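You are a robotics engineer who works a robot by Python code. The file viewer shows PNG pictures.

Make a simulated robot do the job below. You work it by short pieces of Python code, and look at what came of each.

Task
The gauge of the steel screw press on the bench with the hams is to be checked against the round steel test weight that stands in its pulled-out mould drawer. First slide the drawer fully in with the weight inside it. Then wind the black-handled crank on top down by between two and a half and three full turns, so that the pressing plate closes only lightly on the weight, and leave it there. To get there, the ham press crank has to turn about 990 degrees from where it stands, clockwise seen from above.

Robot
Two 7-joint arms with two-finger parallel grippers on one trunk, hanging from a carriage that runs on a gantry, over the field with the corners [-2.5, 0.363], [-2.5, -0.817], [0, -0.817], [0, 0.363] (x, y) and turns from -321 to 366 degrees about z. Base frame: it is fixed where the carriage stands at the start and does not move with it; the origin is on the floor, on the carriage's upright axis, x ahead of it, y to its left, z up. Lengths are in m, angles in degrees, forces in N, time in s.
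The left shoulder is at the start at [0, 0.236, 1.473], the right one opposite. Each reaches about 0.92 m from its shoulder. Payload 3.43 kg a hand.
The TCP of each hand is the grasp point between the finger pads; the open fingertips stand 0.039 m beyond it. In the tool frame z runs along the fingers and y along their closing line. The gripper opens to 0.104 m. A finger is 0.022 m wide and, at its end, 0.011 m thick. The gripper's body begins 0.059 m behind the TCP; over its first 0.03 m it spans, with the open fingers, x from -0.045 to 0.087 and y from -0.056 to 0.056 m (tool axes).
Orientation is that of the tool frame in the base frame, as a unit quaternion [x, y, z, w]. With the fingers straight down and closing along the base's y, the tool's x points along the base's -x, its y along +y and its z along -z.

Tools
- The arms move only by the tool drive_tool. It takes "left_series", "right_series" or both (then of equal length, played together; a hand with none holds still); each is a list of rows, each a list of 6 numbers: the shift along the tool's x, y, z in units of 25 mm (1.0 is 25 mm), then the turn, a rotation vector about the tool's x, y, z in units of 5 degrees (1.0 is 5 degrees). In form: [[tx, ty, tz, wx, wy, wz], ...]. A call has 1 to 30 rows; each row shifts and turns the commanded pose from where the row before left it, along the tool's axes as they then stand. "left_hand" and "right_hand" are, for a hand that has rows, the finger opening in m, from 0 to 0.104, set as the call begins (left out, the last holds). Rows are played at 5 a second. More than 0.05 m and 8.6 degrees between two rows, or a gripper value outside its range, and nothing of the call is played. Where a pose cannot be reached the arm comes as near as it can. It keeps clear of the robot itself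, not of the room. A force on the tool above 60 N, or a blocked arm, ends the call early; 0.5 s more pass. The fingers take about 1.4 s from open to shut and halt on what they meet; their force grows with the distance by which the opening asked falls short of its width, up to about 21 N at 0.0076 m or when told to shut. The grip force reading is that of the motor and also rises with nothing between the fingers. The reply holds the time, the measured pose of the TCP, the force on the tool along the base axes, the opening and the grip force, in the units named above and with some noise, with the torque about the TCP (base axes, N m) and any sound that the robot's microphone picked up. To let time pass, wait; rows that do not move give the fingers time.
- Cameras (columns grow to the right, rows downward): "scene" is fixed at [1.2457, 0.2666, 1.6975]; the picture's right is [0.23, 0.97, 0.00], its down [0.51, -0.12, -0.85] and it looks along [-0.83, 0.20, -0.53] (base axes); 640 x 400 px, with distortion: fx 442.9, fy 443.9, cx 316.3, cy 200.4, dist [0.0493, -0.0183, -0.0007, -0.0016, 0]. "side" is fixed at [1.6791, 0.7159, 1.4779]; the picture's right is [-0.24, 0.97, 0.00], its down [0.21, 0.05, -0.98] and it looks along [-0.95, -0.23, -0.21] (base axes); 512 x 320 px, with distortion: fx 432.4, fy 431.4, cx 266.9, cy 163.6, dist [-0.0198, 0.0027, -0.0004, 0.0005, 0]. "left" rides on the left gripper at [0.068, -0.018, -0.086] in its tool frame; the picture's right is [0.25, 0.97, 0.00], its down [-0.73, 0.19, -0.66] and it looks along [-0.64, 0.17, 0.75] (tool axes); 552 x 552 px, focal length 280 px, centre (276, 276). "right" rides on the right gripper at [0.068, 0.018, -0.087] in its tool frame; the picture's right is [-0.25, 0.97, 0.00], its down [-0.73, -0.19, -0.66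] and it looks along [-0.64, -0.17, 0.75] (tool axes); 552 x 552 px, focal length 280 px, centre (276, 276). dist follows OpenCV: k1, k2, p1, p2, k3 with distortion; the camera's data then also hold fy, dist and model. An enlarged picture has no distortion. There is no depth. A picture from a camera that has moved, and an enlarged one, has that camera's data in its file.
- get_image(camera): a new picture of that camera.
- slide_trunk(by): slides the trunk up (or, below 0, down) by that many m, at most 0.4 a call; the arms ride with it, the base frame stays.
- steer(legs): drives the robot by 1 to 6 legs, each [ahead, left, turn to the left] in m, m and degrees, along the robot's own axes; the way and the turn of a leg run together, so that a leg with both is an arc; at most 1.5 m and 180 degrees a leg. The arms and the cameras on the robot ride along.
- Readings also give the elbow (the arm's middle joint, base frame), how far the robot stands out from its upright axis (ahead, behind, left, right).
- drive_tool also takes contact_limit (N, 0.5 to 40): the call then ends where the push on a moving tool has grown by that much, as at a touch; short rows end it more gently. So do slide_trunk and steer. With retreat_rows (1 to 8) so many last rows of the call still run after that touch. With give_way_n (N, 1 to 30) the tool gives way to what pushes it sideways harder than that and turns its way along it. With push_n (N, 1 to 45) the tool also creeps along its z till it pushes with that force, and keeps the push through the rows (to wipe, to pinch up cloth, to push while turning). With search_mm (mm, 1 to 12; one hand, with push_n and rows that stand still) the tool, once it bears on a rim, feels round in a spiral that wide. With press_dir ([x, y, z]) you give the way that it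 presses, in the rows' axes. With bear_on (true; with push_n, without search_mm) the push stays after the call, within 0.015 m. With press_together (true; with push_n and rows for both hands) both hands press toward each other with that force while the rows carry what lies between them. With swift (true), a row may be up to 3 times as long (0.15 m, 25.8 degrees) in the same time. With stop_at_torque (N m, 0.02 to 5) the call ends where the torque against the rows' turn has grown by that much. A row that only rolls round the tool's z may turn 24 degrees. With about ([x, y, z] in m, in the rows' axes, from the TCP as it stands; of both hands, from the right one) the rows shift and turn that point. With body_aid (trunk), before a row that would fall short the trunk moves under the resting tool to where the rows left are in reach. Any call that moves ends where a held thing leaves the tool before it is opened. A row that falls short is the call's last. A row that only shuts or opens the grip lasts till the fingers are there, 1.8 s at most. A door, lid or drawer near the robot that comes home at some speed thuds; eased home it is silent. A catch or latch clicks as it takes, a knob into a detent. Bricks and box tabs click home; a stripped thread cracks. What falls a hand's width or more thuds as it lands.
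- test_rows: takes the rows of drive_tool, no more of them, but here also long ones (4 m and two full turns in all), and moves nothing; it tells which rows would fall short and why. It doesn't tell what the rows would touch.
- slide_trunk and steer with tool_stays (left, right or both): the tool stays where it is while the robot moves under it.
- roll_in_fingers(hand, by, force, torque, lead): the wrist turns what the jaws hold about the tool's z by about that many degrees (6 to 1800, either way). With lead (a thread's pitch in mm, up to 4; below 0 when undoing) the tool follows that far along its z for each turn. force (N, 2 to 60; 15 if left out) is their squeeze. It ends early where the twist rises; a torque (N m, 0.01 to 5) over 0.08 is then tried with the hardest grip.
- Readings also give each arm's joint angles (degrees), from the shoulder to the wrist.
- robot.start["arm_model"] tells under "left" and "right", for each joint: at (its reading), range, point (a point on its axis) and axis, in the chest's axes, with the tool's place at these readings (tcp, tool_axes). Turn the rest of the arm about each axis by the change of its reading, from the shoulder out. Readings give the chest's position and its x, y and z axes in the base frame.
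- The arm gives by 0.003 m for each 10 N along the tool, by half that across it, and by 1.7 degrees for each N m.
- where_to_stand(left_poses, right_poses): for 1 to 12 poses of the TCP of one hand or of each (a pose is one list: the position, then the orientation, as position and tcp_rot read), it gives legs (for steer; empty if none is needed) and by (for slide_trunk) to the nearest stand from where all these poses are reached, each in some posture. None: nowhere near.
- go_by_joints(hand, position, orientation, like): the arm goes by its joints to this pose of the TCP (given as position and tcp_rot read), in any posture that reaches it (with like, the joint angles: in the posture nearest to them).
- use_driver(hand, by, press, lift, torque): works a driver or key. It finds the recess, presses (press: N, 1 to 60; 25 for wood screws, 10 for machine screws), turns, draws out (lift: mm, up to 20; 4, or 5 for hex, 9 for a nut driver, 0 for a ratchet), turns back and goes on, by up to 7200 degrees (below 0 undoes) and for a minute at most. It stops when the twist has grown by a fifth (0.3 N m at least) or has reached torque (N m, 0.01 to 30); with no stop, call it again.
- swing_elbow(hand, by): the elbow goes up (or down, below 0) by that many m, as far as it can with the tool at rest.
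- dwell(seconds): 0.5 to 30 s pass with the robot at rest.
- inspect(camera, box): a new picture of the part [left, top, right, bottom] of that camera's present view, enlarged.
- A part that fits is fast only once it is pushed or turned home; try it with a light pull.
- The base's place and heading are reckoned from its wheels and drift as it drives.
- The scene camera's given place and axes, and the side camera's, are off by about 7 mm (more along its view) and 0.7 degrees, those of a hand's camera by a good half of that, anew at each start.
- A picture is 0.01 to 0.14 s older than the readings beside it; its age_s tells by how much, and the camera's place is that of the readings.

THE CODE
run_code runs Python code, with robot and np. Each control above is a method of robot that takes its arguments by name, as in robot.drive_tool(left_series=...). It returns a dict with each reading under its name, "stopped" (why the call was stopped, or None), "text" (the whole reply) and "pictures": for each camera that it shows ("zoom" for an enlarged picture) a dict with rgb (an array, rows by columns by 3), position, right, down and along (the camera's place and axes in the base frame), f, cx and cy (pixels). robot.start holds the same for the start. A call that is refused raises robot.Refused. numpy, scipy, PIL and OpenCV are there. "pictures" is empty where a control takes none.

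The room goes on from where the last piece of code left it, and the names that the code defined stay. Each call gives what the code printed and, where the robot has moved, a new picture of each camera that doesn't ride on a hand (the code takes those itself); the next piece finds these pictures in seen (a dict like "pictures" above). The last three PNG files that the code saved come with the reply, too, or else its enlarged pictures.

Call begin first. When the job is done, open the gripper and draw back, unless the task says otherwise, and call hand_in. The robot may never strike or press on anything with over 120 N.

Request:
begin()

```text
The code runs in /workdir/runs/start0.
t: 0.0
left_position: [0.3555, 0.5097, 0.9993]
left_tcp_rot: [0.0, 1.0, 0.0, 0.0]
left_wrist_force: [-0.3, -0.9, 0.8]
left_ft_torque: [0.0, 0.0, -0.01]
left_grip_width: 0.1039
left_finger_force: 0.0
left_joint angles: [37.5, -0.8, 15.1, 89.1, 133.0, 130.0, 95.4]
left_elbow: [0.0589, 0.2787, 1.1633]
right_position: [0.4699, 0.0786, 0.9995]
right_tcp_rot: [-0.001, 1.0, 0.0, 0.0]
right_wrist_force: [0.5, -0.1, 0.6]
right_ft_torque: [0.02, -0.02, -0.02]
right_grip_width: 0.1038
right_finger_force: 0.0
right_joint angles: [-33.7, 34.2, -12.0, 75.3, 138.9, 120.4, 172.5]
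right_elbow: [0.1559, -0.134, 1.2024]
trunk travel left (down, up): [-0.486, 0.154]
robot x, y, heading: [0.0021, -0.0023, -0.2]
stands out: [0.522, 0.099, 0.575, 0.334]
chest position: [0.0001, -0.0003, 1.4731]
chest axes: [[1.0, 0.0, 0.0], [0.0, 1.0, 0.0], [0.0, 0.0, 1.0]]
at 0 s; pictures: scene, side
```

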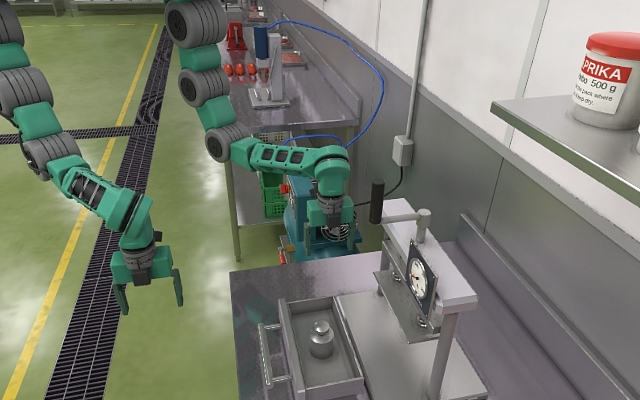

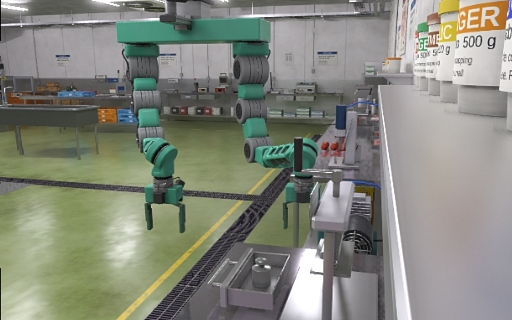

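```python
from PIL import Image
import json
print(robot.start.keys())
print(json.dumps(robot.start['arm_model'],default=lambda o: np.array(o).tolist()))
def save(p,n): Image.fromarray(p['rgb']).save(n)
a=robot.inspect(camera='scene',box=[230,160,500,400]); z1=a['pictures']['zoom']; save(z1,'z1.png')
a=robot.inspect(camera='side',box=[190,120,400,320]); z2=a['pictures']['zoom']; save(z2,'z2.png')
a=robot.get_image(camera='left'); l0=a['pictures']['left']; save(l0,'l0.png')
for p in (z1,z2,l0): print({k:v for k,v in p.items() if k!='rgb'}, p['rgb'].shape)
```

```text
dict_keys(['stopped', 'text', 't', 'left_position', 'left_tcp_rot', 'left_wrist_force', 'left_ft_torque', 'left_grip_width', 'left_finger_force', 'left_joint angles', 'left_elbow', 'right_position', 'right_tcp_rot', 'right_wrist_force', 'right_ft_torque', 'right_grip_width', 'right_finger_force', 'right_joint angles', 'right_elbow', 'trunk travel left (down, up)', 'robot x, y, heading', 'stands out', 'chest position', 'chest axes', 'pictures', 'arm_model'])
{"left": {"at": [37.53, -0.78, 15.06, 89.14, 132.98, 130.03, 95.44], "range": [[-107.0, 107.0], [-66.0, 124.0], [-26.0, 95.0], [2.0, 147.0], [-164.0, 164.0], [-164.0, 164.0], [-172.0, 172.0]], "point": [[0.0, 0.2359, 0.1028], [0.0, 0.2359, 0.0], [-0.0017, 0.2346, -0.1617], [0.0587, 0.281, -0.3091], [0.1586, 0.3577, -0.3177], [0.3561, 0.5095, -0.2583], [0.3561, 0.5094, -0.3283]], "axis": [[0.0, 0.0, 1.0], [0.6092, -0.793, 0.0], [0.6092, -0.793, 0.0], [0.6092, -0.793, 0.0], [-0.7714, -0.5925, -0.2319], [-0.862, 0.0823, 0.5002], [0.0001, 0.0002, 1.0]], "slides": [false, false, false, false, false, false, false], "tcp": [0.3561, 0.5094, -0.4728], "tool_axes": [[-1.0, 0.0001, 0.0001], [0.0001, 1.0, -0.0002], [-0.0001, -0.0002, -1.0]]}, "right": {"at": [-33.67,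 34.16, -12.04, 75.3, 138.87, 120.44, 172.46], "range": [[-107.0, 107.0], [-66.0, 124.0], [-26.0, 95.0], [2.0, 147.0], [-164.0, 164.0], [-164.0, 164.0], [-172.0, 172.0]], "point": [[0.0, -0.2359, 0.1028], [0.0, -0.2359, 0.0], [0.0756, -0.1856, -0.1338], [0.1552, -0.1325, -0.2694], [0.2587, -0.0636, -0.2911], [0.47, 0.0772, -0.258], [0.47, 0.0772, -0.328]], "axis": [[0.0, 0.0, -1.0], [0.5544, -0.8322, 0.0], [0.5544, -0.8322, 0.0], [0.5544, -0.8322, 0.0], [0.8253, 0.5498, 0.1293], [0.1124, 0.8586, -0.5001], [-0.0006, 0.0001, -1.0]], "slides": [false, false, false, false, false, false, false], "tcp": [0.4699, 0.0772, -0.4725], "tool_axes": [[-1.0, -0.0011, 0.0006], [-0.0011, 1.0, 0.0001], [-0.0006, 0.0001, -1.0]]}}
{'position': array([1.2457, 0.2666, 1.6975]), 'right': array([0.2302, 0.9732, 0.    ]), 'down': array([ 0.5123, -0.1212, -0.8502]), 'along': array([-0.8274,  0.1957, -0.5264]), 'f': 739.0, 'cx': 239.4, 'cy': 67.2, 'age_s': 0.08} (397, 640, 3)
{'position': array([1.6791, 0.7159, 1.4779]), 'right': array([-0.2366,  0.9716,  0.    ]), 'down': array([ 0.2089,  0.0509, -0.9766]), 'along': array([-0.9489, -0.2311, -0.215 ]), 'f': 687.6, 'cx': 211.0, 'cy': 69.5, 'age_s': 0.071} (320, 512, 3)
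{'position': array([0.2881, 0.4923, 1.0861]), 'right': array([-2.537e-01,  9.673e-01, -5.000e-04]), 'down': array([0.7291, 0.1916, 0.657 ]), 'along': array([ 0.6356,  0.1664, -0.7538]), 'f': 279.6, 'cx': 276.0, 'cy': 276.0, 'age_s': 0.04} (552, 552, 3)
at 0 s; pictures: z1.png, z2.png, l0.png
```

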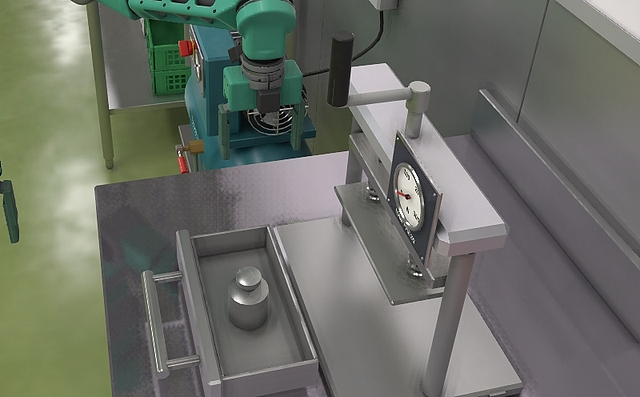

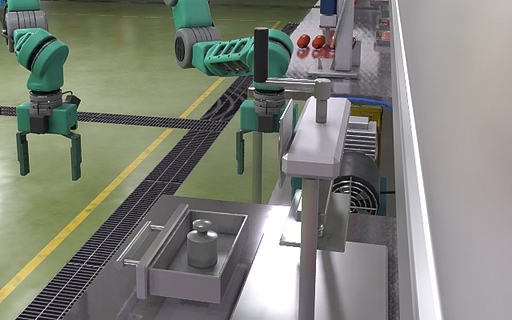

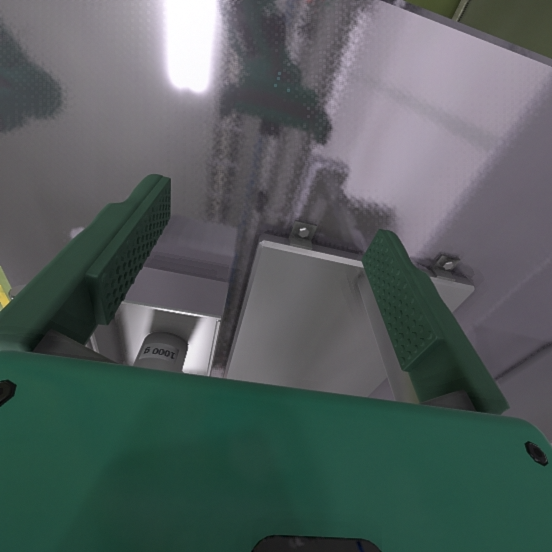

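```python
from scipy.spatial.transform import Rotation as Rot
import cv2
np.set_printoptions(precision=4,suppress=True,linewidth=160)
def ray(p,u,v):
    if p.get('dist') is not None and np.any(np.array(p['dist'])!=0):
        K=np.array([[p['f'],0,p['cx']],[0,p.get('fy',p['f']),p['cy']],[0,0,1.]])
        x,y=cv2.undistortPoints(np.array([[[u,v]]],float),K,np.array(p['dist'],float))[0,0]
    else:
        x,y=(u-p['cx'])/p['f'],(v-p['cy'])/p['f']
    d=np.array(p['along'])+x*np.array(p['right'])+y*np.array(p['down'])
    return np.array(p['position'],float),d/np.linalg.norm(d)
def tri(*obs):
    A=np.zeros((3,3));b=np.zeros(3);rs=[]
    for p,u,v in obs:
        o,d=ray(p,u,v);M=np.eye(3)-np.outer(d,d);A+=M;b+=M@o;rs.append((o,M))
    X=np.linalg.solve(A,b)
    return X,[round(float(np.linalg.norm(M@(X-o))),4) for o,M in rs]
def proj(p,X):
    d=np.array(X)-p['position'];z=d@p['along']
    return np.array([p['cx']+p['f']*(d@p['right'])/z,p['cy']+p['f']*(d@p['down'])/z])
def onz(p,u,v,z):
    o,d=ray(p,u,v);return o+d*(z-o[2])/d[2]
for n,a,b in [('handle top',(343,36),(261,29)),('handle bot',(337,102),(260,80)),('hub top',(420,87),(322,80)),('weight',(248,274),(202,223)),('dh far',(148,273),(149,224)),('dh near',(162,374),(120,262)),('drawer back near',(318,361),(221,275)),('drawer back far',(270,226),(248,214)),('bench corner',(96,186),(162,195))]:
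    print(n,*tri((z1,*a),(z2,*b)))
a=robot.inspect(camera='scene',box=[350,165,460,275]); z3=a['pictures']['zoom']; save(z3,'z3.png')
a=robot.inspect(camera='scene',box=[245,280,385,400]); z4=a['pictures']['zoom']; save(z4,'z4.png')
a=robot.inspect(camera='side',box=[200,220,390,320]); z5=a['pictures']['zoom']; save(z5,'z5.png')
```

```text
handle top [0.5931 0.5354 1.3043] [0.0014, 0.0014]
handle bot [0.5941 0.5348 1.2193] [0.0007, 0.0007]
hub top [0.5957 0.6355 1.2254] [0.0008, 0.0008]
weight [0.5823 0.434  0.9513] [0.002, 0.002]
dh far [0.5029 0.308  0.8998] [0.0028, 0.0028]
dh near [0.6656 0.307  0.9007] [0.0014, 0.0014]
drawer back near [0.7064 0.4936 0.9222] [0.0022, 0.0022]
drawer back far [0.4759 0.4952 0.9266] [0.0004, 0.0004]
bench corner [0.2334 0.248  0.8444] [0.0033, 0.0033]
at 0 s; pictures: z3.png, z4.png, z5.png
```

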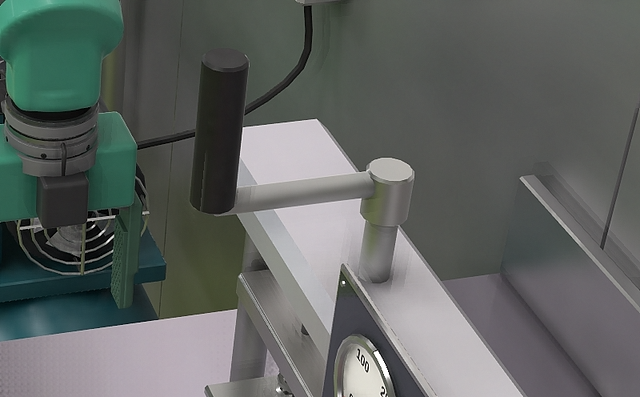

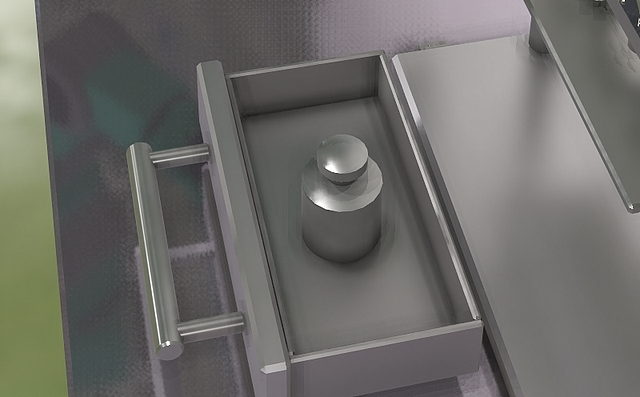

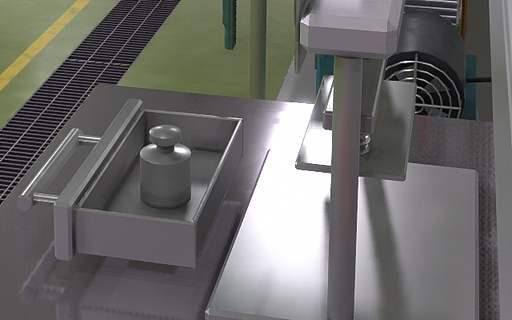

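```python
S0=robot.start['pictures']['scene'];D0=robot.start['pictures']['side']
print({k:v for k,v in S0.items() if k!='rgb'})
print('shelf corner',tri((S0,492,102),(D0,378,86)))
a=robot.inspect(camera='side',box=[270,130,390,230]); z6=a['pictures']['zoom']; save(z6,'z6.png')
a=robot.inspect(camera='scene',box=[360,190,520,390]); z7=a['pictures']['zoom']; save(z7,'z7.png')
a=robot.get_image(camera='right'); r0=a['pictures']['right']; save(r0,'r0.png')
print(z6['rgb'].shape,z7['rgb'].shape)
```

```text
{'position': array([1.2457, 0.2666, 1.6975]), 'right': array([0.2302, 0.9732, 0.    ]), 'down': array([ 0.5123, -0.1212, -0.8502]), 'along': array([-0.8274,  0.1957, -0.5264]), 'f': 442.9, 'cx': 316.3, 'cy': 200.4, 'fy': 443.9, 'dist': array([ 0.0493, -0.0183, -0.0007, -0.0016,  0.    ]), 'model': 'radial', 'age_s': 0.08}
shelf corner (array([0.6002, 0.7264, 1.4385]), [0.001, 0.001])
(320, 512, 3) (397, 640, 3)
at 0 s; pictures: z6.png, z7.png, r0.png
```

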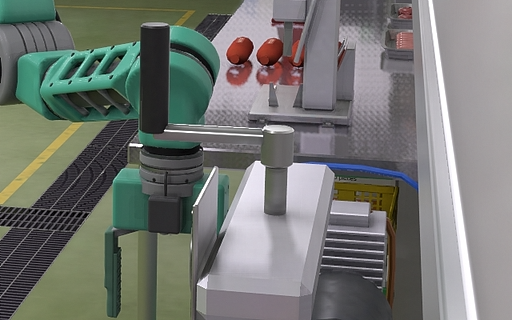

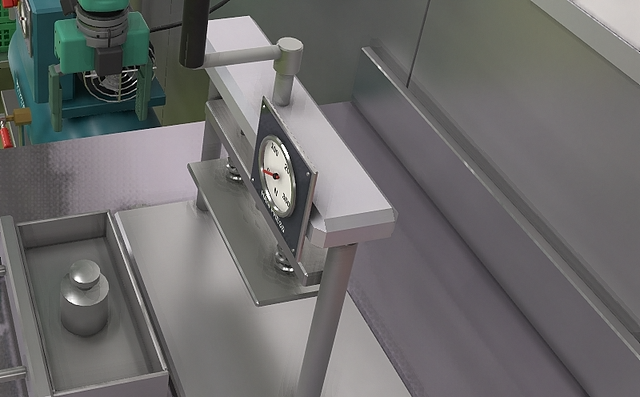

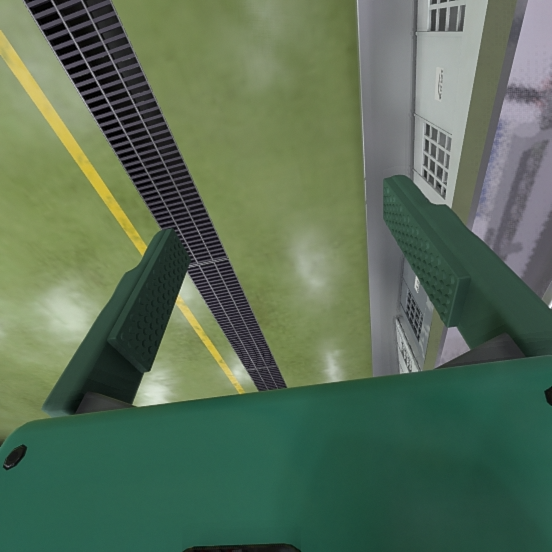

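```python
from scipy.optimize import least_squares
AM=robot.start['arm_model']
st=dict(robot.start)
def upd(r):
    global st
    for k,v in r.items():
        if k not in('pictures',): st[k]=v
    return r
def pose(h): return np.array(st[h+'_position'],float),Rot.from_quat(st[h+'_tcp_rot'])
def fk(h,q):
    m=AM[h];R=np.eye(3);t=np.zeros(3);pts=[]
    for i in range(7):
        p=np.array(m['point'][i]);a=np.array(m['axis'][i]);a=a/np.linalg.norm(a)
        pts.append(R@p+t)
        Ri=Rot.from_rotvec(a*np.radians(q[i]-m['at'][i])).as_matrix()
        t=R@(p-Ri@p)+t;R=R@Ri
    return R@np.array(m['tcp'])+t,R@np.array(m['tool_axes']).T,np.array(pts)
def ori(head,tilt,roll=0):
    # tool z: heading (deg from +x), tilt below level; tool x up for roll 0
    h,t=np.radians([head,tilt]);z=np.array([np.cos(h)*np.cos(t),np.sin(h)*np.cos(t),-np.sin(t)])
    x=np.array([np.cos(h)*np.sin(t),np.sin(h)*np.sin(t),np.cos(t)]);y=np.cross(z,x)
    return Rot.from_matrix(np.c_[x,y,z])*Rot.from_euler('z',roll,degrees=True)
def rows_from(p0,R0,poses):
    rows=[]
    for p,R in poses:
        rows.append(list(map(float,np.r_[R0.inv().apply(p-p0)/0.025,np.degrees((R0.inv()*R).as_rotvec())/5])));p0,R0=p,R
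    return rows
def line(p0,R0,p1,R1,ds=0.02,da=5):
    p1=np.array(p1,float);rv=(R0.inv()*R1).as_rotvec()
    n=int(max(1,np.ceil(np.linalg.norm(p1-p0)/ds),np.ceil(np.degrees(np.linalg.norm(rv))/da)))
    return [(p0+(p1-p0)*i/n,R0*Rot.from_rotvec(rv*i/n)) for i in range(1,n+1)]
def show(h):
    print('t',st['t'],'stop',st['stopped'],'| p',np.array(st[h+'_position']),'F',st[h+'_wrist_force'],'T',st[h+'_ft_torque'],'w',st[h+'_grip_width'],st[h+'_finger_force'],'q',st[h+'_joint angles'],'elb',st[h+'_elbow'])
def move(h,p,R=None,ds=0.02,da=5,grip=None,test=False,**kw):
    p0,R0=pose(h);R=R0 if R is None else R
    rows=rows_from(p0,R0,line(p0,R0,p,R,ds,da))
    if test: 
        print(robot.test_rows(**{h+'_series':rows[:30]})['text']);return
    for i in range(0,len(rows),30):
        a={h+'_series':rows[i:i+30]}
        if grip is not None:a[h+'_hand']=grip
        r=upd(robot.drive_tool(**a,**kw))
        if r['stopped']:print(r['text']);break
    show(h);return r
def ik(h,p,R,chest,q0,w=0.0005):
    lo,hi=np.array(AM[h]['range']).T
    def f(q):
        t,M,_=fk(h,q)
        return np.r_[t+chest-p,0.3*(Rot.from_matrix(M)*R.inv()).as_rotvec(),w*np.radians(q-q0)]
    s=least_squares(f,np.clip(q0,lo+1,hi-1),bounds=(lo,hi));return s.x,np.linalg.norm(s.fun[:6])
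print(fk('left',st['left_joint angles'])[0])
# shelf check
for n,uv in [('front edge',(560,144)),('front edge',(638,192)),('side edge',(570,95))]:
    print(n,onz(S0,*uv,1.4385))
for uv in [(390,170),(410,315)]: print('side',onz(D0,*uv,1.4385))
for n,a,b in [('beam near front top',(327,220),(207,291)),('beam near back top',(392,209),(300,296)),('beam far back top',(249,16),(325,166)),('screw base',(282,103),(275,211)),('gauge top far',(263,96),(217,167)),('gauge top near',(317,171),(194,205)),('hub top',(290,44),(279,130))]:
    print(n,*tri((z7,*a),(z6,*b)))
print('handle top',tri((z3,225,58),(z6,155,25)),'hub',tri((z3,390,169),(z6,279,130)))
rng=np.random.default_rng(0)
lo,hi=np.array(AM['left']['range']).T
for name,p,R,ch in [('drawer0',[.585,.25,.92],ori(90,30),[0,0,1.3]),('drawer1',[.585,.47,.92],ori(90,30),[0,0,1.3]),('drawer0 r90',[.585,.25,.92],ori(90,30,90),[0,0,1.3]),('drawer0 r-90',[.585,.25,.92],ori(90,30,-90),[0,0,1.3]),('crank',[.596,.636,1.28],ori(45,25),[0,0,1.55])]:
    print(name)
    for k in range(6):
        q,e=ik('left',np.array(p),R,np.array(ch),rng.uniform(lo,hi) if k else np.array(st['left_joint angles']))
        if e<2e-3: print('  ',q.round(0),(fk('left',q)[2][3]+ch))
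```

```text
[ 0.3562  0.5092 -0.4729]
front edge [0.773  0.7234 1.4385]
front edge [0.9049 0.7193 1.4385]
side edge [0.5998 0.8786 1.4385]
side [1.5052 0.7239 1.4385]
side [1.6119 0.7236 1.4385]
beam near front top [0.7523 0.6051 1.1444] [0.0052, 0.0052]
beam near back top [0.7514 0.6688 1.1446] [0.0033, 0.0033]
beam far back top [0.4326 0.6685 1.155 ] [0.0016, 0.0016]
screw base [0.5968 0.6358 1.1563] [0.0001, 0.0001]
gauge top far [0.636  0.5927 1.2006] [0.0001, 0.0001]
gauge top near [0.7472 0.5912 1.2026] [0.0014, 0.0014]
hub top [0.5921 0.6368 1.2233] [0.0009, 0.0009]
handle top (array([0.5927, 0.5355, 1.3052]), [0.0015, 0.0015]) hub (array([0.5912, 0.6368, 1.2232]), [0.001, 0.001])
drawer0
   [-16.  36.   8.  43.  75. 129.  54.] [0.2254 0.1698 1.0797]
   [-16.  33.  18.  35.  76. 128.  56.] [0.227  0.1693 1.091 ]
   [ -16.   30.   30.   22.  -14. -125.  -31.] [0.2313 0.1681 1.1134]
   [ -16.   33.   41.    2.  -16. -119.  -29.] [0.2432 0.1646 1.1554]
drawer1
   [  5.  30.   8.  53.  87. 105.  53.] [0.2089 0.2532 1.0555]
   [   5.   34.   -1.   59.  -27. -105.  -61.] [0.2084 0.2532 1.0502]
   [   5.   46.  -26.   72.  -27. -105.  -61.] [0.2084 0.2532 1.0504]
   [   5.   31.    6.   55.  -27. -105.  -61.] [0.2086 0.2532 1.0537]
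   [   5.   21.   35.   29.  -29. -101.  -58.] [0.2131 0.2536 1.0914]
drawer0 r90
   [-16.  32.  21.  32.  77. 127. -33.] [0.2278 0.1691 1.0955]
   [-16.  36.   9.  42.  75. 129. -36.] [0.2256 0.1697 1.0809]
drawer0 r-90
   [-16.  39.   2.  48.  74. 130. 143.] [0.2248 0.17   1.0748]
   [ -16.   31.   23.   30.  -13. -127.   58.] [0.2284 0.1689 1.0991]
   [-16.  35.  10.  42.  75. 129. 144.] [0.2256 0.1697 1.0814]
   [-16.  42.  -6.  53.  74. 130. 142.] [0.2244 0.1701 1.0715]
crank
   [ 30.  16.  15.  79. 146.  55.   5.] [0.1405 0.3164 1.2765]
   [ 30.   5.  42.  60. 146.  51.   8.] [0.1353 0.3134 1.3041]
   [  30.   -4.   91.    2.  -22.  -32. -138.] [0.1325 0.3119 1.4167]
   [  30.    2.   49.   53.   -8.  -49. -145.] [0.1335 0.3124 1.3158]
at 0 s; pictures: none, as the robot has not moved
```

```python
move('right',[0.38,-0.28,1.08],test=True)
move('right',[0.38,-0.28,1.08],ds=0.025)
move('left',[0.36,0.25,1.08],test=True)
move('left',[0.36,0.25,1.08],ds=0.025)
r=upd(robot.slide_trunk(by=-0.10));print(r['text'])
```

```text
every row is in reach
t 3.8 stop None | p [ 0.3787 -0.2828  1.0803] F [-0.3, -0.2, 0.0] T [0.02, -0.01, -0.02] w 0.1038 0.0 q [7.3, -4.5, 7.0, 115.4, 106.1, 163.7, 98.7] elb [0.0318, -0.2418, 1.1501]
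every row is in reach
t 6.4 stop None | p [0.3597 0.2505 1.081 ] F [-0.6, -0.8, 0.1] T [0.0, 0.01, 0.01] w 0.1039 0.2 q [2.2, -18.8, 26.0, 108.9, 112.2, 156.7, 110.2] elb [0.0062, 0.2333, 1.1646]
t: 8.2
left_position: [0.3613, 0.2498, 0.9801]
left_tcp_rot: [0.0, 1.0, 0.0, 0.0]
left_wrist_force: [0.9, -0.5, 0.8]
left_ft_torque: [-0.02, 0.05, -0.03]
left_grip_width: 0.1039
left_finger_force: 0.0
left_joint angles: [2.3, -18.9, 26.1, 108.7, 112.7, 156.4, 110.4]
left_elbow: [0.0062, 0.2359, 1.0654]
right_position: [0.3792, -0.2833, 0.981]
right_tcp_rot: [-0.001, 1.0, 0.0, 0.0]
right_wrist_force: [0.0, 0.6, 0.8]
right_ft_torque: [-0.02, -0.04, 0.0]
right_grip_width: 0.1038
right_finger_force: 0.0
right_joint angles: [7.1, -3.6, 5.2, 116.5, 105.4, 164.3, 98.2]
right_elbow: [0.0313, -0.2403, 1.0536]
trunk travel left (down, up): [-0.386, 0.254]
robot x, y, heading: [0.0021, -0.0023, -0.2]
stands out: [0.432, 0.121, 0.316, 0.349]
chest position: [-0.0004, -0.0006, 1.3727]
chest axes: [[1.0, 0.0, 0.0], [0.0, 1.0, 0.0], [0.0, 0.0, 1.0]]
at 8 s; pictures: scene, side
```

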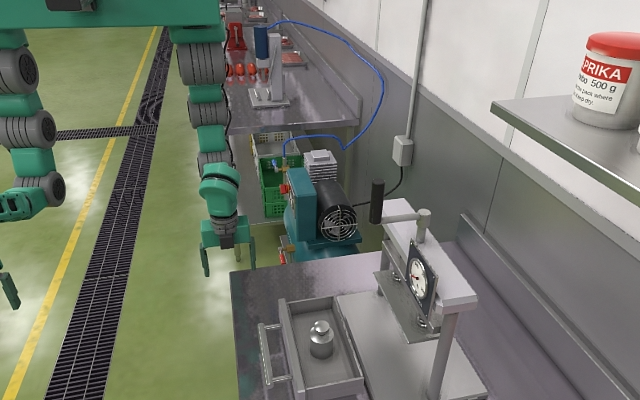

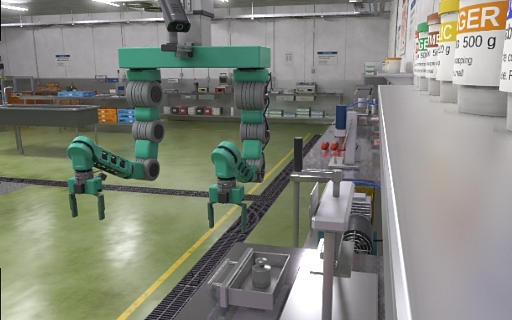

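```python
move('left',[0.50,0.19,1.04],ori(90,70),test=True)
move('left',[0.50,0.19,1.04],ori(90,70))
r=upd(robot.slide_trunk(by=-0.06))
move('left',[0.585,0.21,0.96],ori(90,30),test=True)
move('left',[0.585,0.21,0.96],ori(90,30))
l1=robot.get_image(camera='left')['pictures']['left'];save(l1,'l1.png')
```

```text
every row is in reach
t 12.5 stop None | p [0.4979 0.1915 1.0415] F [-0.4, 0.0, -0.3] T [-0.01, 0.01, 0.01] w 0.1039 0.1 q [-13.3, -5.9, 64.9, 48.2, 102.3, 143.8, 39.5] elb [0.1381, 0.2029, 1.1651]
every row is in reach
t 16.1 stop None | p [0.5823 0.2103 0.9608] F [-0.2, -0.1, -0.6] T [0.01, 0.02, -0.02] w 0.1039 0.1 q [-19.9, 33.4, 31.2, 18.9, 75.8, 130.6, 58.6] elb [0.2377, 0.1505, 1.1475]
at 16 s; pictures: scene, side, l1.png
```

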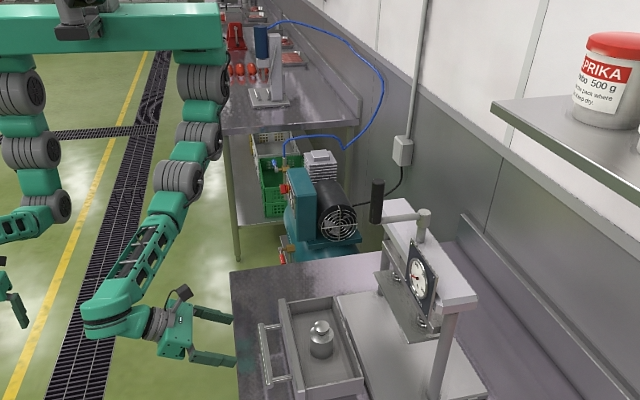

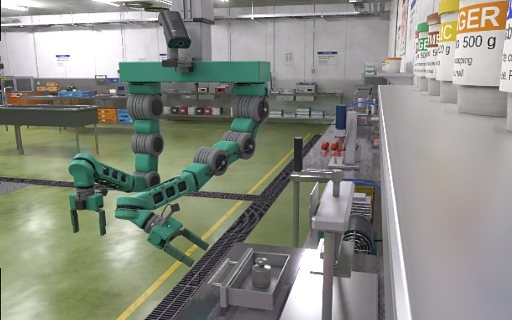

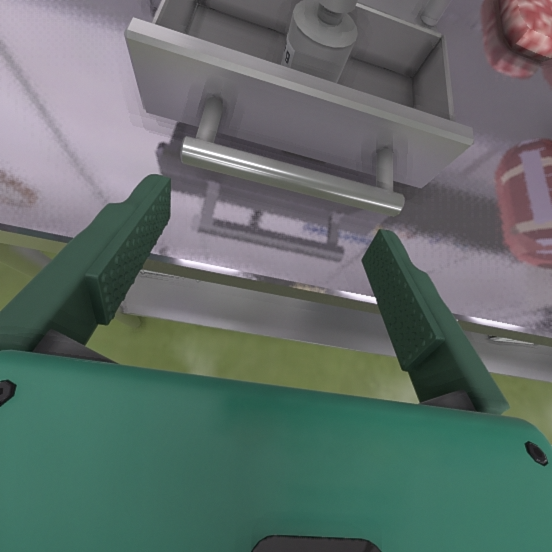

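```python
print(tri((l1,185,151),(z4,138,150),(z5,77,131)))
print(tri((l1,402,204),(z4,169,349),(z5,23,203)))
print(tri((l1,185,151),(z4,138,150)))
print(tri((l1,402,204),(z4,169,349)))
print('front top L',tri((l1,126,36),(z4,197,66)))
print('front top R',tri((l1,472,143),(z4,262,371)))
print('post L',tri((l1,214,100),(z4,208,153)),'post R',tri((l1,385,151),(z4,243,322)))
for uv in [(226,76),(383,53),(481,322),(291,358)]: print(onz(z4,*uv,0.924))
```

```text
(array([0.516 , 0.3071, 0.9054]), [0.0098, 0.0066, 0.0046])
(array([0.6769, 0.3053, 0.9055]), [0.0062, 0.0063, 0.0051])
(array([0.5191, 0.3033, 0.9087]), [0.0078, 0.0078])
(array([0.6765, 0.3018, 0.9109]), [0.0048, 0.0048])
front top L (array([0.4721, 0.3558, 0.9311]), [0.0075, 0.0075])
front top R (array([0.7195, 0.3516, 0.9332]), [0.0042, 0.0042])
post L (array([0.5291, 0.3519, 0.9069]), [0.0055, 0.0055]) post R (array([0.6656, 0.35  , 0.9069]), [0.0043, 0.0043])
[0.4692 0.3775 0.924 ]
[0.4727 0.4939 0.924 ]
[0.7076 0.4913 0.924 ]
[0.7052 0.3744 0.924 ]
at 16 s; pictures: none, as the robot has not moved
```

```python
Rd=ori(90,30,90);zd=Rd.apply([0,0,1]);bar=np.array([0.595,0.305,0.905])
move('left',[0.595,0.23,0.96],Rd,test=True)
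move('left',[0.595,0.23,0.96],Rd,grip=0.04,da=7)
move('left',bar-0.06*zd,Rd,ds=0.01)
l2=robot.get_image(camera='left')['pictures']['left'];save(l2,'l2.png')
z8=robot.inspect(camera='side',box=[150,220,310,320])['pictures']['zoom'];save(z8,'z8.png')
print(proj(l2,bar))
```

```text
every row is in reach
t 19.2 stop None | p [0.5974 0.2294 0.9592] F [-0.5, 0.2, 0.1] T [-0.01, 0.02, -0.03] w 0.0402 0.0 q [-17.9, 36.8, 30.2, 14.9, 77.7, 126.5, -28.5] elb [0.2483, 0.1579, 1.1565]
t 20.6 stop None | p [0.5952 0.2527 0.9359] F [0.0, 0.0, -1.0] T [-0.02, -0.02, -0.02] w 0.0402 0.0 q [-15.8, 34.4, 28.9, 17.3, 80.6, 122.2, -25.4] elb [0.2455, 0.1675, 1.1419]
[274.384  199.2985]
at 21 s; pictures: scene, side, l2.png, z8.png
```

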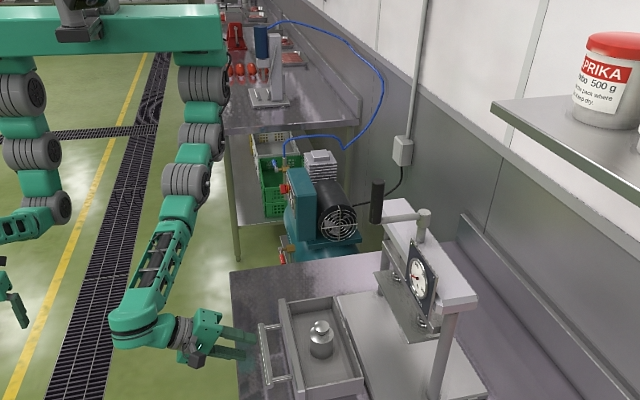

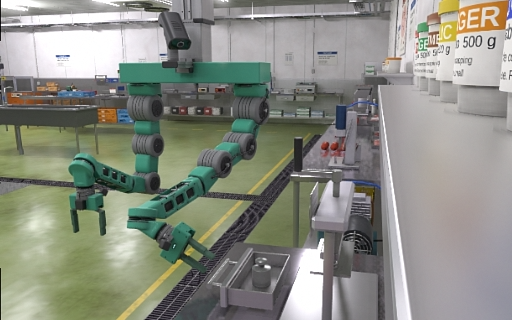

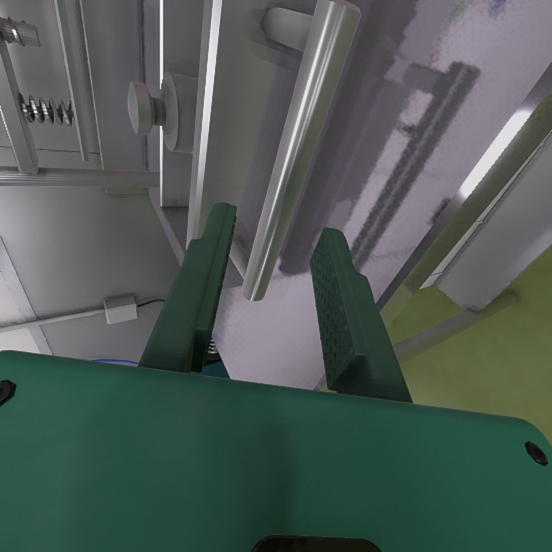

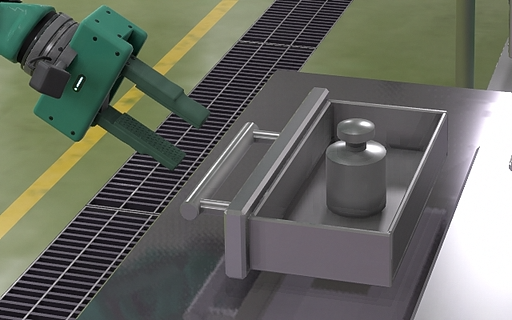

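```python
A,ea=tri((l1,185,151),(l2,253,297));B,eb=tri((l1,402,204),(l2,338,5));print(A,ea,B,eb)
bar=(A+B)/2;print(bar,proj(l2,bar))
bar=np.array([0.595,bar[1],bar[2]])
move('left',bar-0.06*zd,Rd,ds=0.01)
move('left',bar-0.018*zd,Rd,ds=0.005,contact_limit=6)
l3=robot.get_image(camera='left')['pictures']['left'];save(l3,'l3.png')
z8=robot.inspect(camera='side',box=[150,220,310,320])['pictures']['zoom'];save(z8,'z8.png')
```

```text
[0.5246 0.2962 0.9068] [0.0007, 0.0007] [0.6767 0.2955 0.9103] [0.0011, 0.0011]
[0.6006 0.2959 0.9085] [280.0067 198.6042]
t 21.2 stop None | p [0.5925 0.2426 0.9396] F [-0.2, -0.5, -0.1] T [-0.01, 0.01, -0.01] w 0.0402 0.1 q [-16.7, 35.0, 29.0, 16.5, 79.8, 123.4, -26.7] elb [0.2457, 0.1647, 1.1438]
t 23.5 stop None | p [0.5972 0.2827 0.9164] F [0.5, -0.2, -0.8] T [0.0, -0.03, 0.01] w 0.0402 0.1 q [-13.1, 35.2, 25.3, 18.0, 82.7, 117.5, -22.8] elb [0.2466, 0.1788, 1.1359]
at 23 s; pictures: scene, side, l3.png, z8.png
```

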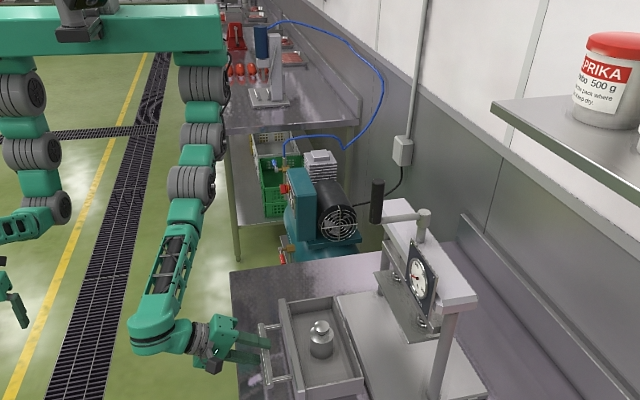

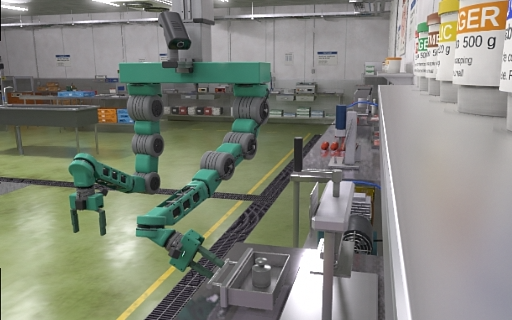

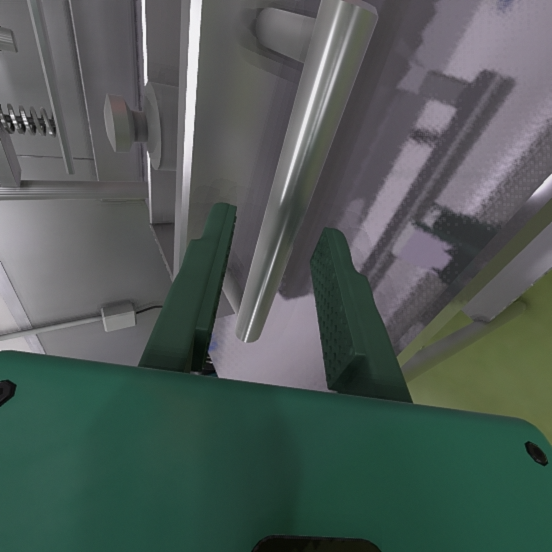

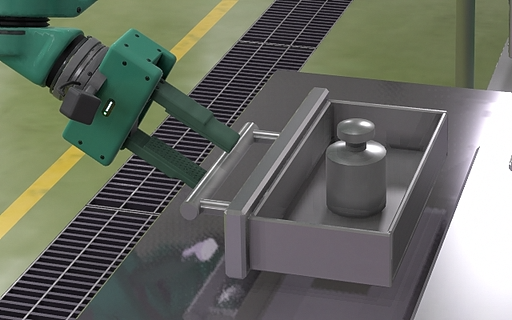

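```python
p,R=pose('left')
for s in(-1,1):
    tip=p+R.apply([0,s*0.0256,0.039]);print(tip,proj(z8,tip),proj(l3,tip))
print(proj(z8,A),proj(z8,B),proj(l3,A),proj(l3,B))
print(tri((l1,185,151),(l2,253,297),(l3,247,338)))
z9=robot.inspect(camera='scene',box=[200,300,320,400])['pictures']['zoom'];save(z9,'z9.png')
z10=robot.inspect(camera='side',box=[180,235,265,300])['pictures']['zoom'];save(z10,'z10.png')
for s in(-1,1):
    tip=p+R.apply([0,s*0.0256,0.039]);print(proj(z9,tip),proj(z10,tip))
```

```text
[0.5971 0.3293 0.919 ] [240.9498 153.2532] [224.5731 205.5855]
[0.5972 0.3036 0.8747] [215.2375 195.1291] [322.0407 228.5671]
[233.283 128.119] [173.0397 199.4155] [247.0419 338.0766] [347.9862   0.9156]
(array([0.5245, 0.2962, 0.9068]), [0.0007, 0.0007, 0.0])
[380.3412 200.6502] [269.2759 162.6983]
[337.9319 263.8366] [229.6512 227.2323]
at 23 s; pictures: z9.png, z10.png
```

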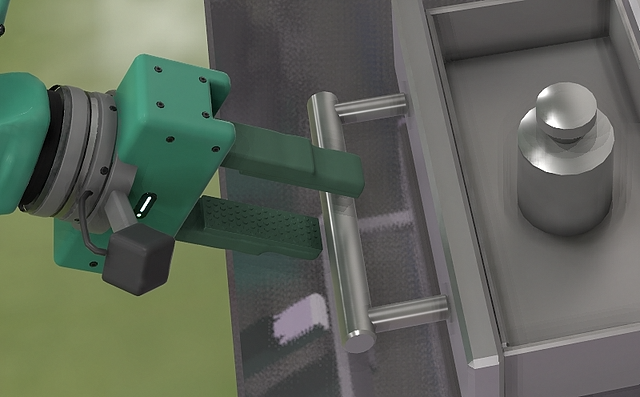

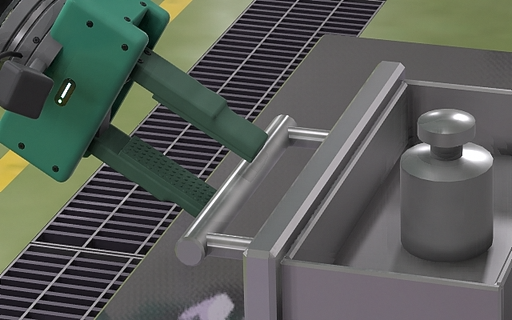

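```python
print('tip',tri((z9,361,179),(z10,258,147)))
print('far',tri((z9,322,99),(z10,283,122)),'near',tri((z9,360,340),(z10,190,251)))
def corr(p,e):
    M=np.c_[p['right'],p['down'],p['along']]
    M2=M@Rot.from_rotvec(e[3:]).as_matrix()
    q=dict(p);q['position']=np.array(p['position'])+M@e[:3];q['right'],q['down'],q['along']=M2.T;return q
# obs: (cam index, picture, point name, u, v)
OBS=[(0,z9,'A',322,99),(1,z10,'A',283,122),(2,l1,'A',185,151),(2,l2,'A',253,297),(2,l3,'A',247,338),
(0,z9,'B',360,340),(1,z10,'B',190,251),(2,l1,'B',402,204),(2,l2,'B',338,5),(2,l3,'B',348,5),
(0,z9,'W',567,105),(1,z10,'W',447,118),(2,l2,'W',133,108),(2,l3,'W',111,122),
(0,z9,'T',361,179),(1,z10,'T',258,147),
(0,z3,'H',225,58),(1,z6,'H',155,25),(0,z3,'C',390,169),(1,z6,'C',279,130),
(0,z4,'D',383,53),(1,z5,'D',243,118),(0,z4,'E',481,322),(1,z5,'E',197,222),(2,l1,'E',443,34)]
def BA(OBS,extra=None):
    names=sorted({o[2] for o in OBS})
    X0=np.array([tri(*[(o[1],o[3],o[4]) for o in OBS if o[2]==n])[0] for n in names])
    sig=np.array([[.005,.005,.01,.008,.008,.008]]*2+[[.003,.003,.004,.005,.005,.005]])
    def f(x):
        E=x[:18].reshape(3,6);X=dict(zip(names,x[18:].reshape(-1,3)));r=[(E/sig).ravel()]
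        for c,p,n,u,v in OBS: r.append((proj(corr(p,E[c]),X[n])-[u,v])/2.0)
        if extra:r.append(extra(X))
        return np.concatenate(r)
    s=least_squares(f,np.r_[np.zeros(18),X0.ravel()],loss='soft_l1')
    return s.x[:18].reshape(3,6),dict(zip(names,s.x[18:].reshape(-1,3))),s.fun
pT,RT=pose('left')
def ex(X):
    t=RT.inv().apply(X['T']-pT);return np.array([t[0]/.002,(t[1]+.0256)/.002])
E,X,res=BA(OBS,ex);print(E);print(X);print(res.round(1))
print('tip in tool',RT.inv().apply(X['T']-pT),'bar in tool',RT.inv().apply((X['A']+X['B'])/2-pT))
```

```text
tip (array([0.5855, 0.3197, 0.9235]), [0.0016, 0.0016])
far (array([0.5033, 0.3073, 0.901 ]), [0.002, 0.002]) near (array([0.6635, 0.3063, 0.8954]), [0.0015, 0.0015])
[[ 0.0005  0.0026 -0.0018 -0.0055 -0.0049 -0.0104]
 [-0.0011 -0.0009  0.002  -0.0024 -0.0026  0.0078]
 [-0.0013 -0.0025 -0.0035  0.0006 -0.0049  0.0008]]
{'A': array([0.5188, 0.3036, 0.9047]), 'B': array([0.6809, 0.3052, 0.9047]), 'C': array([0.5944, 0.6326, 1.2203]), 'D': array([0.4836, 0.489 , 0.9241]), 'E': array([0.7152, 0.4895, 0.9233]), 'H': array([0.5957, 0.5317, 1.3019]), 'T': array([0.5986, 0.3169, 0.9267]), 'W': array([0.6011, 0.4309, 0.9583])}
[ 0.1  0.5 -0.2 -0.7 -0.6 -1.3 -0.2 -0.2  0.2 -0.3 -0.3  1.  -0.4 -0.8 -0.9  0.1 -1.   0.2 -0.9  0.3 -0.1  0.3 -0.6 -0.7 -0.5  0.1  0.1 -1.   0.4  0.2  0.2
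 -1.5 -0.1 -0.  -0.1  0.2  0.6 -0.1  0.5  0.3 -0.4  0.1 -0.2  0.  -0.2  0.6 -0.7 -0.3  0.5  0.4 -0.1  0.1  0.1 -0.1 -0.2  0.2  0.3 -0.3  0.3 -0.4 -0.6  0.5
  0.4 -0.6 -0.6  0.2  0.1  0.5  0.7 -0.2]
tip in tool [ 0.0015 -0.0261  0.0244] bar in tool [ 0.0027 -0.0008  0.0247]
at 23 s; pictures: none, as the robot has not moved
```

```python
r=upd(robot.drive_tool(left_series=[[0,-0.008,0.22,0,0,0]]*4,contact_limit=6));show('left')
r=upd(robot.drive_tool(left_series=[[0]*6]*5,left_hand=0.010));show('left')
z9=robot.inspect(camera='scene',box=[200,300,320,400])['pictures']['zoom'];save(z9,'z9b.png')
z10=robot.inspect(camera='side',box=[180,235,265,300])['pictures']['zoom'];save(z10,'z10b.png')
l4=robot.get_image(camera='left')['pictures']['left'];save(l4,'l4.png')
```

```text
t 24.9 stop None | p [0.5975 0.3018 0.9072] F [-0.6, -0.6, 0.0] T [-0.03, 0.03, 0.0] w 0.0402 0.0 q [-11.3, 33.9, 25.1, 19.2, 83.8, 114.9, -22.0] elb [0.2443, 0.1865, 1.1293]
t 26.6 stop None | p [0.5962 0.3012 0.9044] F [1.3, -2.3, -2.1] T [0.0, 0.05, -0.04] w 0.0171 15.5 q [-11.4, 34.4, 24.4, 18.8, 83.4, 114.7, -21.5] elb [0.2412, 0.1879, 1.1274]
at 27 s; pictures: scene, side, z9b.png, z10b.png, l4.png
```

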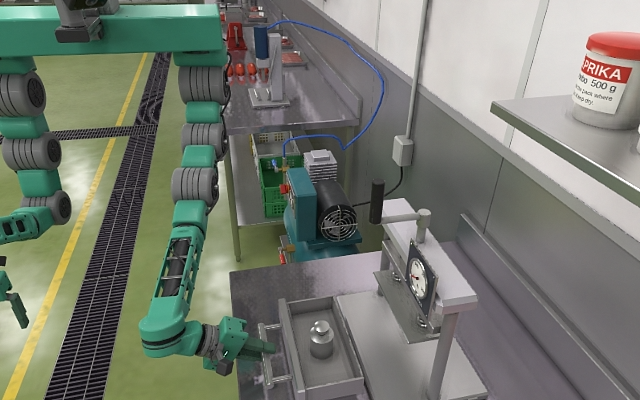

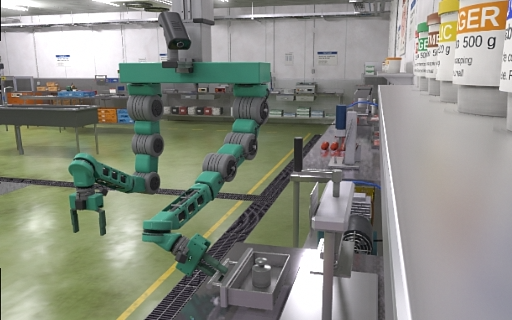

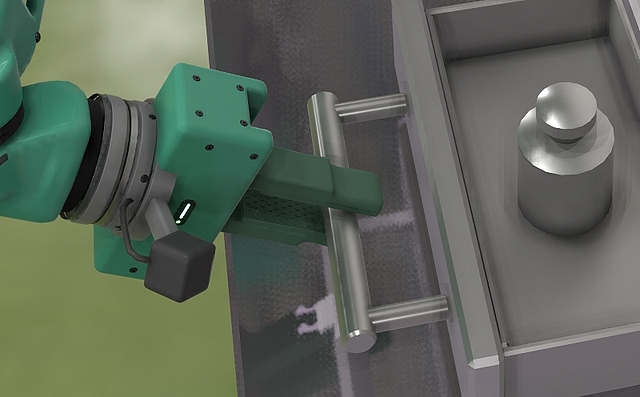

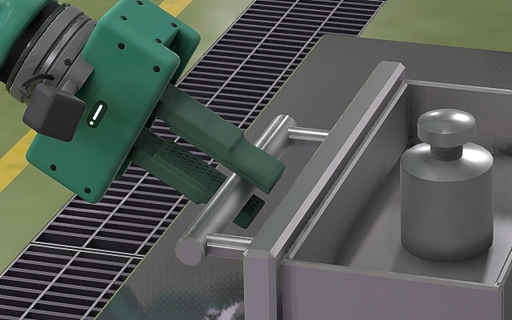

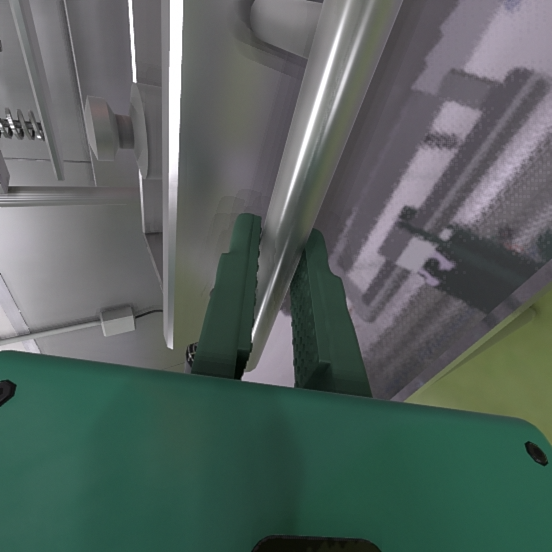

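```python
print('plate corner',tri((corr(z4,E[0]),634,210),(corr(z5,E[1]),297,167)))
def shift(h,d,n,**kw):
    p,R=pose(h);row=list(map(float,np.r_[R.inv().apply(np.array(d)/n)/0.025,0,0,0]))
    r=upd(robot.drive_tool(**{h+'_series':[row]*n},**kw));show(h)
    if r['stopped'] or 'sound' in r['text'] : print(r['text'])
    return r
for i in range(3):
    r=shift('left',[0,0.03,0],8,contact_limit=15)
    if r['stopped']:break
print(r['text'])
```

```text
plate corner (array([0.7058, 0.5829, 0.9861]), [0.0009, 0.0009])
t 28.7 stop None | p [0.5961 0.3296 0.9044] F [0.8, -3.4, -3.3] T [0.03, -0.09, -0.05] w 0.0171 15.1 q [-8.7, 31.7, 26.1, 20.7, 84.1, 112.3, -22.5] elb [0.2424, 0.1974, 1.1228]
t 30.7 stop None | p [0.596  0.3598 0.9052] F [-3.3, -2.8, 0.5] T [0.04, 0.0, 0.02] w 0.0171 15.4 q [-5.9, 30.3, 26.8, 22.1, 85.0, 109.3, -22.9] elb [0.2347, 0.2139, 1.1187]
t 32.9 stop None | p [0.5949 0.3908 0.9053] F [-4.5, -3.1, 0.1] T [0.03, 0.03, -0.02] w 0.0171 15.3 q [-2.9, 29.3, 27.2, 23.3, 86.1, 106.2, -23.3] elb [0.2314, 0.2247, 1.1146]
t: 32.9
left_position: [0.5949, 0.3908, 0.9053]
left_tcp_rot: [0.865, 0.001, -0.002, -0.502]
left_wrist_force: [-4.5, -3.1, 0.1]
left_ft_torque: [0.03, 0.03, -0.02]
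left_grip_width: 0.0171
left_finger_force: 15.3
left_joint angles: [-2.9, 29.3, 27.2, 23.3, 86.1, 106.2, -23.3]
left_elbow: [0.2314, 0.2247, 1.1146]
right_position: [0.377, -0.2848, 0.9212]
right_tcp_rot: [-0.001, 1.0, 0.0, -0.001]
right_wrist_force: [-0.7, 0.5, -0.2]
right_ft_torque: [0.01, 0.01, -0.03]
right_grip_width: 0.1038
right_finger_force: 0.0
right_joint angles: [7.2, -0.3, -1.0, 119.6, 104.8, 164.9, 97.6]
right_elbow: [0.033, -0.2396, 0.9908]
left joints allow a turn about the tool's z of: [150.0, -200.0]
trunk travel left (down, up): [-0.332, 0.308]
robot x, y, heading: [0.0021, -0.0023, -0.2]
stands out: [0.692, 0.094, 0.421, 0.35]
chest position: [-0.0014, -0.0006, 1.3152]
chest axes: [[1.0, 0.0, -0.0011], [0.0, 1.0, -0.0007], [0.0011, 0.0007, 1.0]]
at 33 s; pictures: scene, side
```

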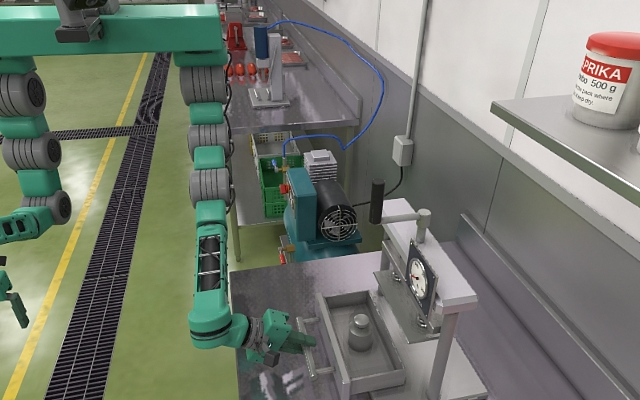

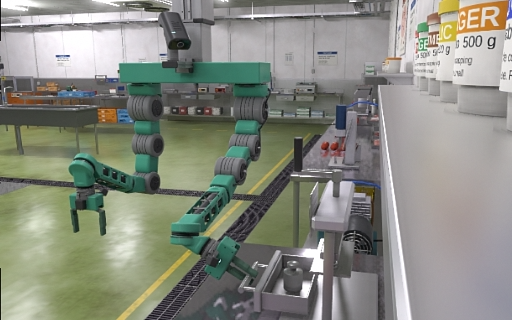

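```python
for i in range(3):
    r=shift('left',[-0.0006,0.03,0],8,contact_limit=10)
    if r['stopped']:break
if not r['stopped']:
    for i in range(4):
        r=shift('left',[-0.0002,0.012,0],8,contact_limit=8)
        if r['stopped'] or r['left_wrist_force'][1]<-9:break
z11=robot.inspect(camera='scene',box=[290,240,490,400])['pictures']['zoom'];save(z11,'z11.png')
z12=robot.inspect(camera='side',box=[240,220,400,320])['pictures']['zoom'];save(z12,'z12.png')
l5=robot.get_image(camera='left')['pictures']['left'];save(l5,'l5.png')
```

```text
t 34.9 stop None | p [0.5965 0.4221 0.9051] F [-1.6, -2.4, 0.7] T [0.08, 0.08, 0.03] w 0.0171 15.4 q [0.0, 28.7, 27.2, 24.2, 87.1, 102.9, -23.5] elb [0.2356, 0.2388, 1.1117]
t 36.9 stop None | p [0.596  0.4526 0.9054] F [4.7, -2.7, -5.0] T [0.04, 0.01, 0.01] w 0.0171 15.8 q [3.0, 28.6, 26.8, 24.8, 88.4, 99.5, -23.6] elb [0.2324, 0.2475, 1.1132]
t 39.0 stop None | p [0.596  0.4829 0.9048] F [2.9, -0.8, -4.1] T [0.02, -0.07, -0.06] w 0.0171 15.4 q [5.9, 29.8, 25.6, 24.7, 89.7, 96.0, -23.2] elb [0.2342, 0.2609, 1.1142]
t 41.0 stop None | p [0.5959 0.493  0.9054] F [4.9, -1.9, -4.1] T [0.0, 0.02, -0.01] w 0.0171 14.8 q [7.0, 30.2, 25.2, 24.6, 90.1, 94.6, -23.1] elb [0.2364, 0.2633, 1.1177]
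t 43.3 stop stopped in row 8 (left hand): the force on the tool changed by as much as was asked; the commanded pose now lies on the row's line, as far along as the tool got | p [0.5948 0.5016 0.9043] F [1.8, -4.8, -1.1] T [0.0, 0.01, -0.04] w 0.0171 14.6 q [7.7, 30.8, 24.7, 24.4, 90.3, 93.7, -23.0] elb [0.2364, 0.2677, 1.1113]
t: 43.3
left_position: [0.5948, 0.5016, 0.9043]
left_tcp_rot: [0.865, 0.001, 0.0, -0.503]
left_wrist_force: [1.8, -4.8, -1.1]
left_ft_torque: [0.0, 0.01, -0.04]
left_grip_width: 0.0171
left_finger_force: 14.6
left_joint angles: [7.7, 30.8, 24.7, 24.4, 90.3, 93.7, -23.0]
left_elbow: [0.2364, 0.2677, 1.1113]
right_position: [0.3797, -0.2842, 0.9221]
right_tcp_rot: [-0.001, 1.0, -0.001, 0.0]
right_wrist_force: [-0.3, 0.0, -0.7]
right_ft_torque: [-0.03, 0.02, 0.01]
right_grip_width: 0.1038
right_finger_force: 0.1
right_joint angles: [7.2, -0.3, -1.0, 119.6, 104.8, 164.9, 97.6]
right_elbow: [0.032, -0.2417, 0.9897]
left joints allow a turn about the tool's z of: [150.0, -200.0]
trunk travel left (down, up): [-0.328, 0.312]
robot x, y, heading: [0.0021, -0.0022, -0.2]
stands out: [0.692, 0.094, 0.531, 0.351]
chest position: [0.0006, -0.0023, 1.315]
chest axes: [[1.0, 0.0002, -0.0002], [-0.0002, 1.0, -0.0012], [0.0002, 0.0012, 1.0]]
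heard: thud
stopped in row 8 (left hand): the force on the tool changed by as much as was asked; the commanded pose now lies on the row's line, as far along as the tool got
at 43 s; pictures: scene, side, z11.png, z12.png, l5.png
```

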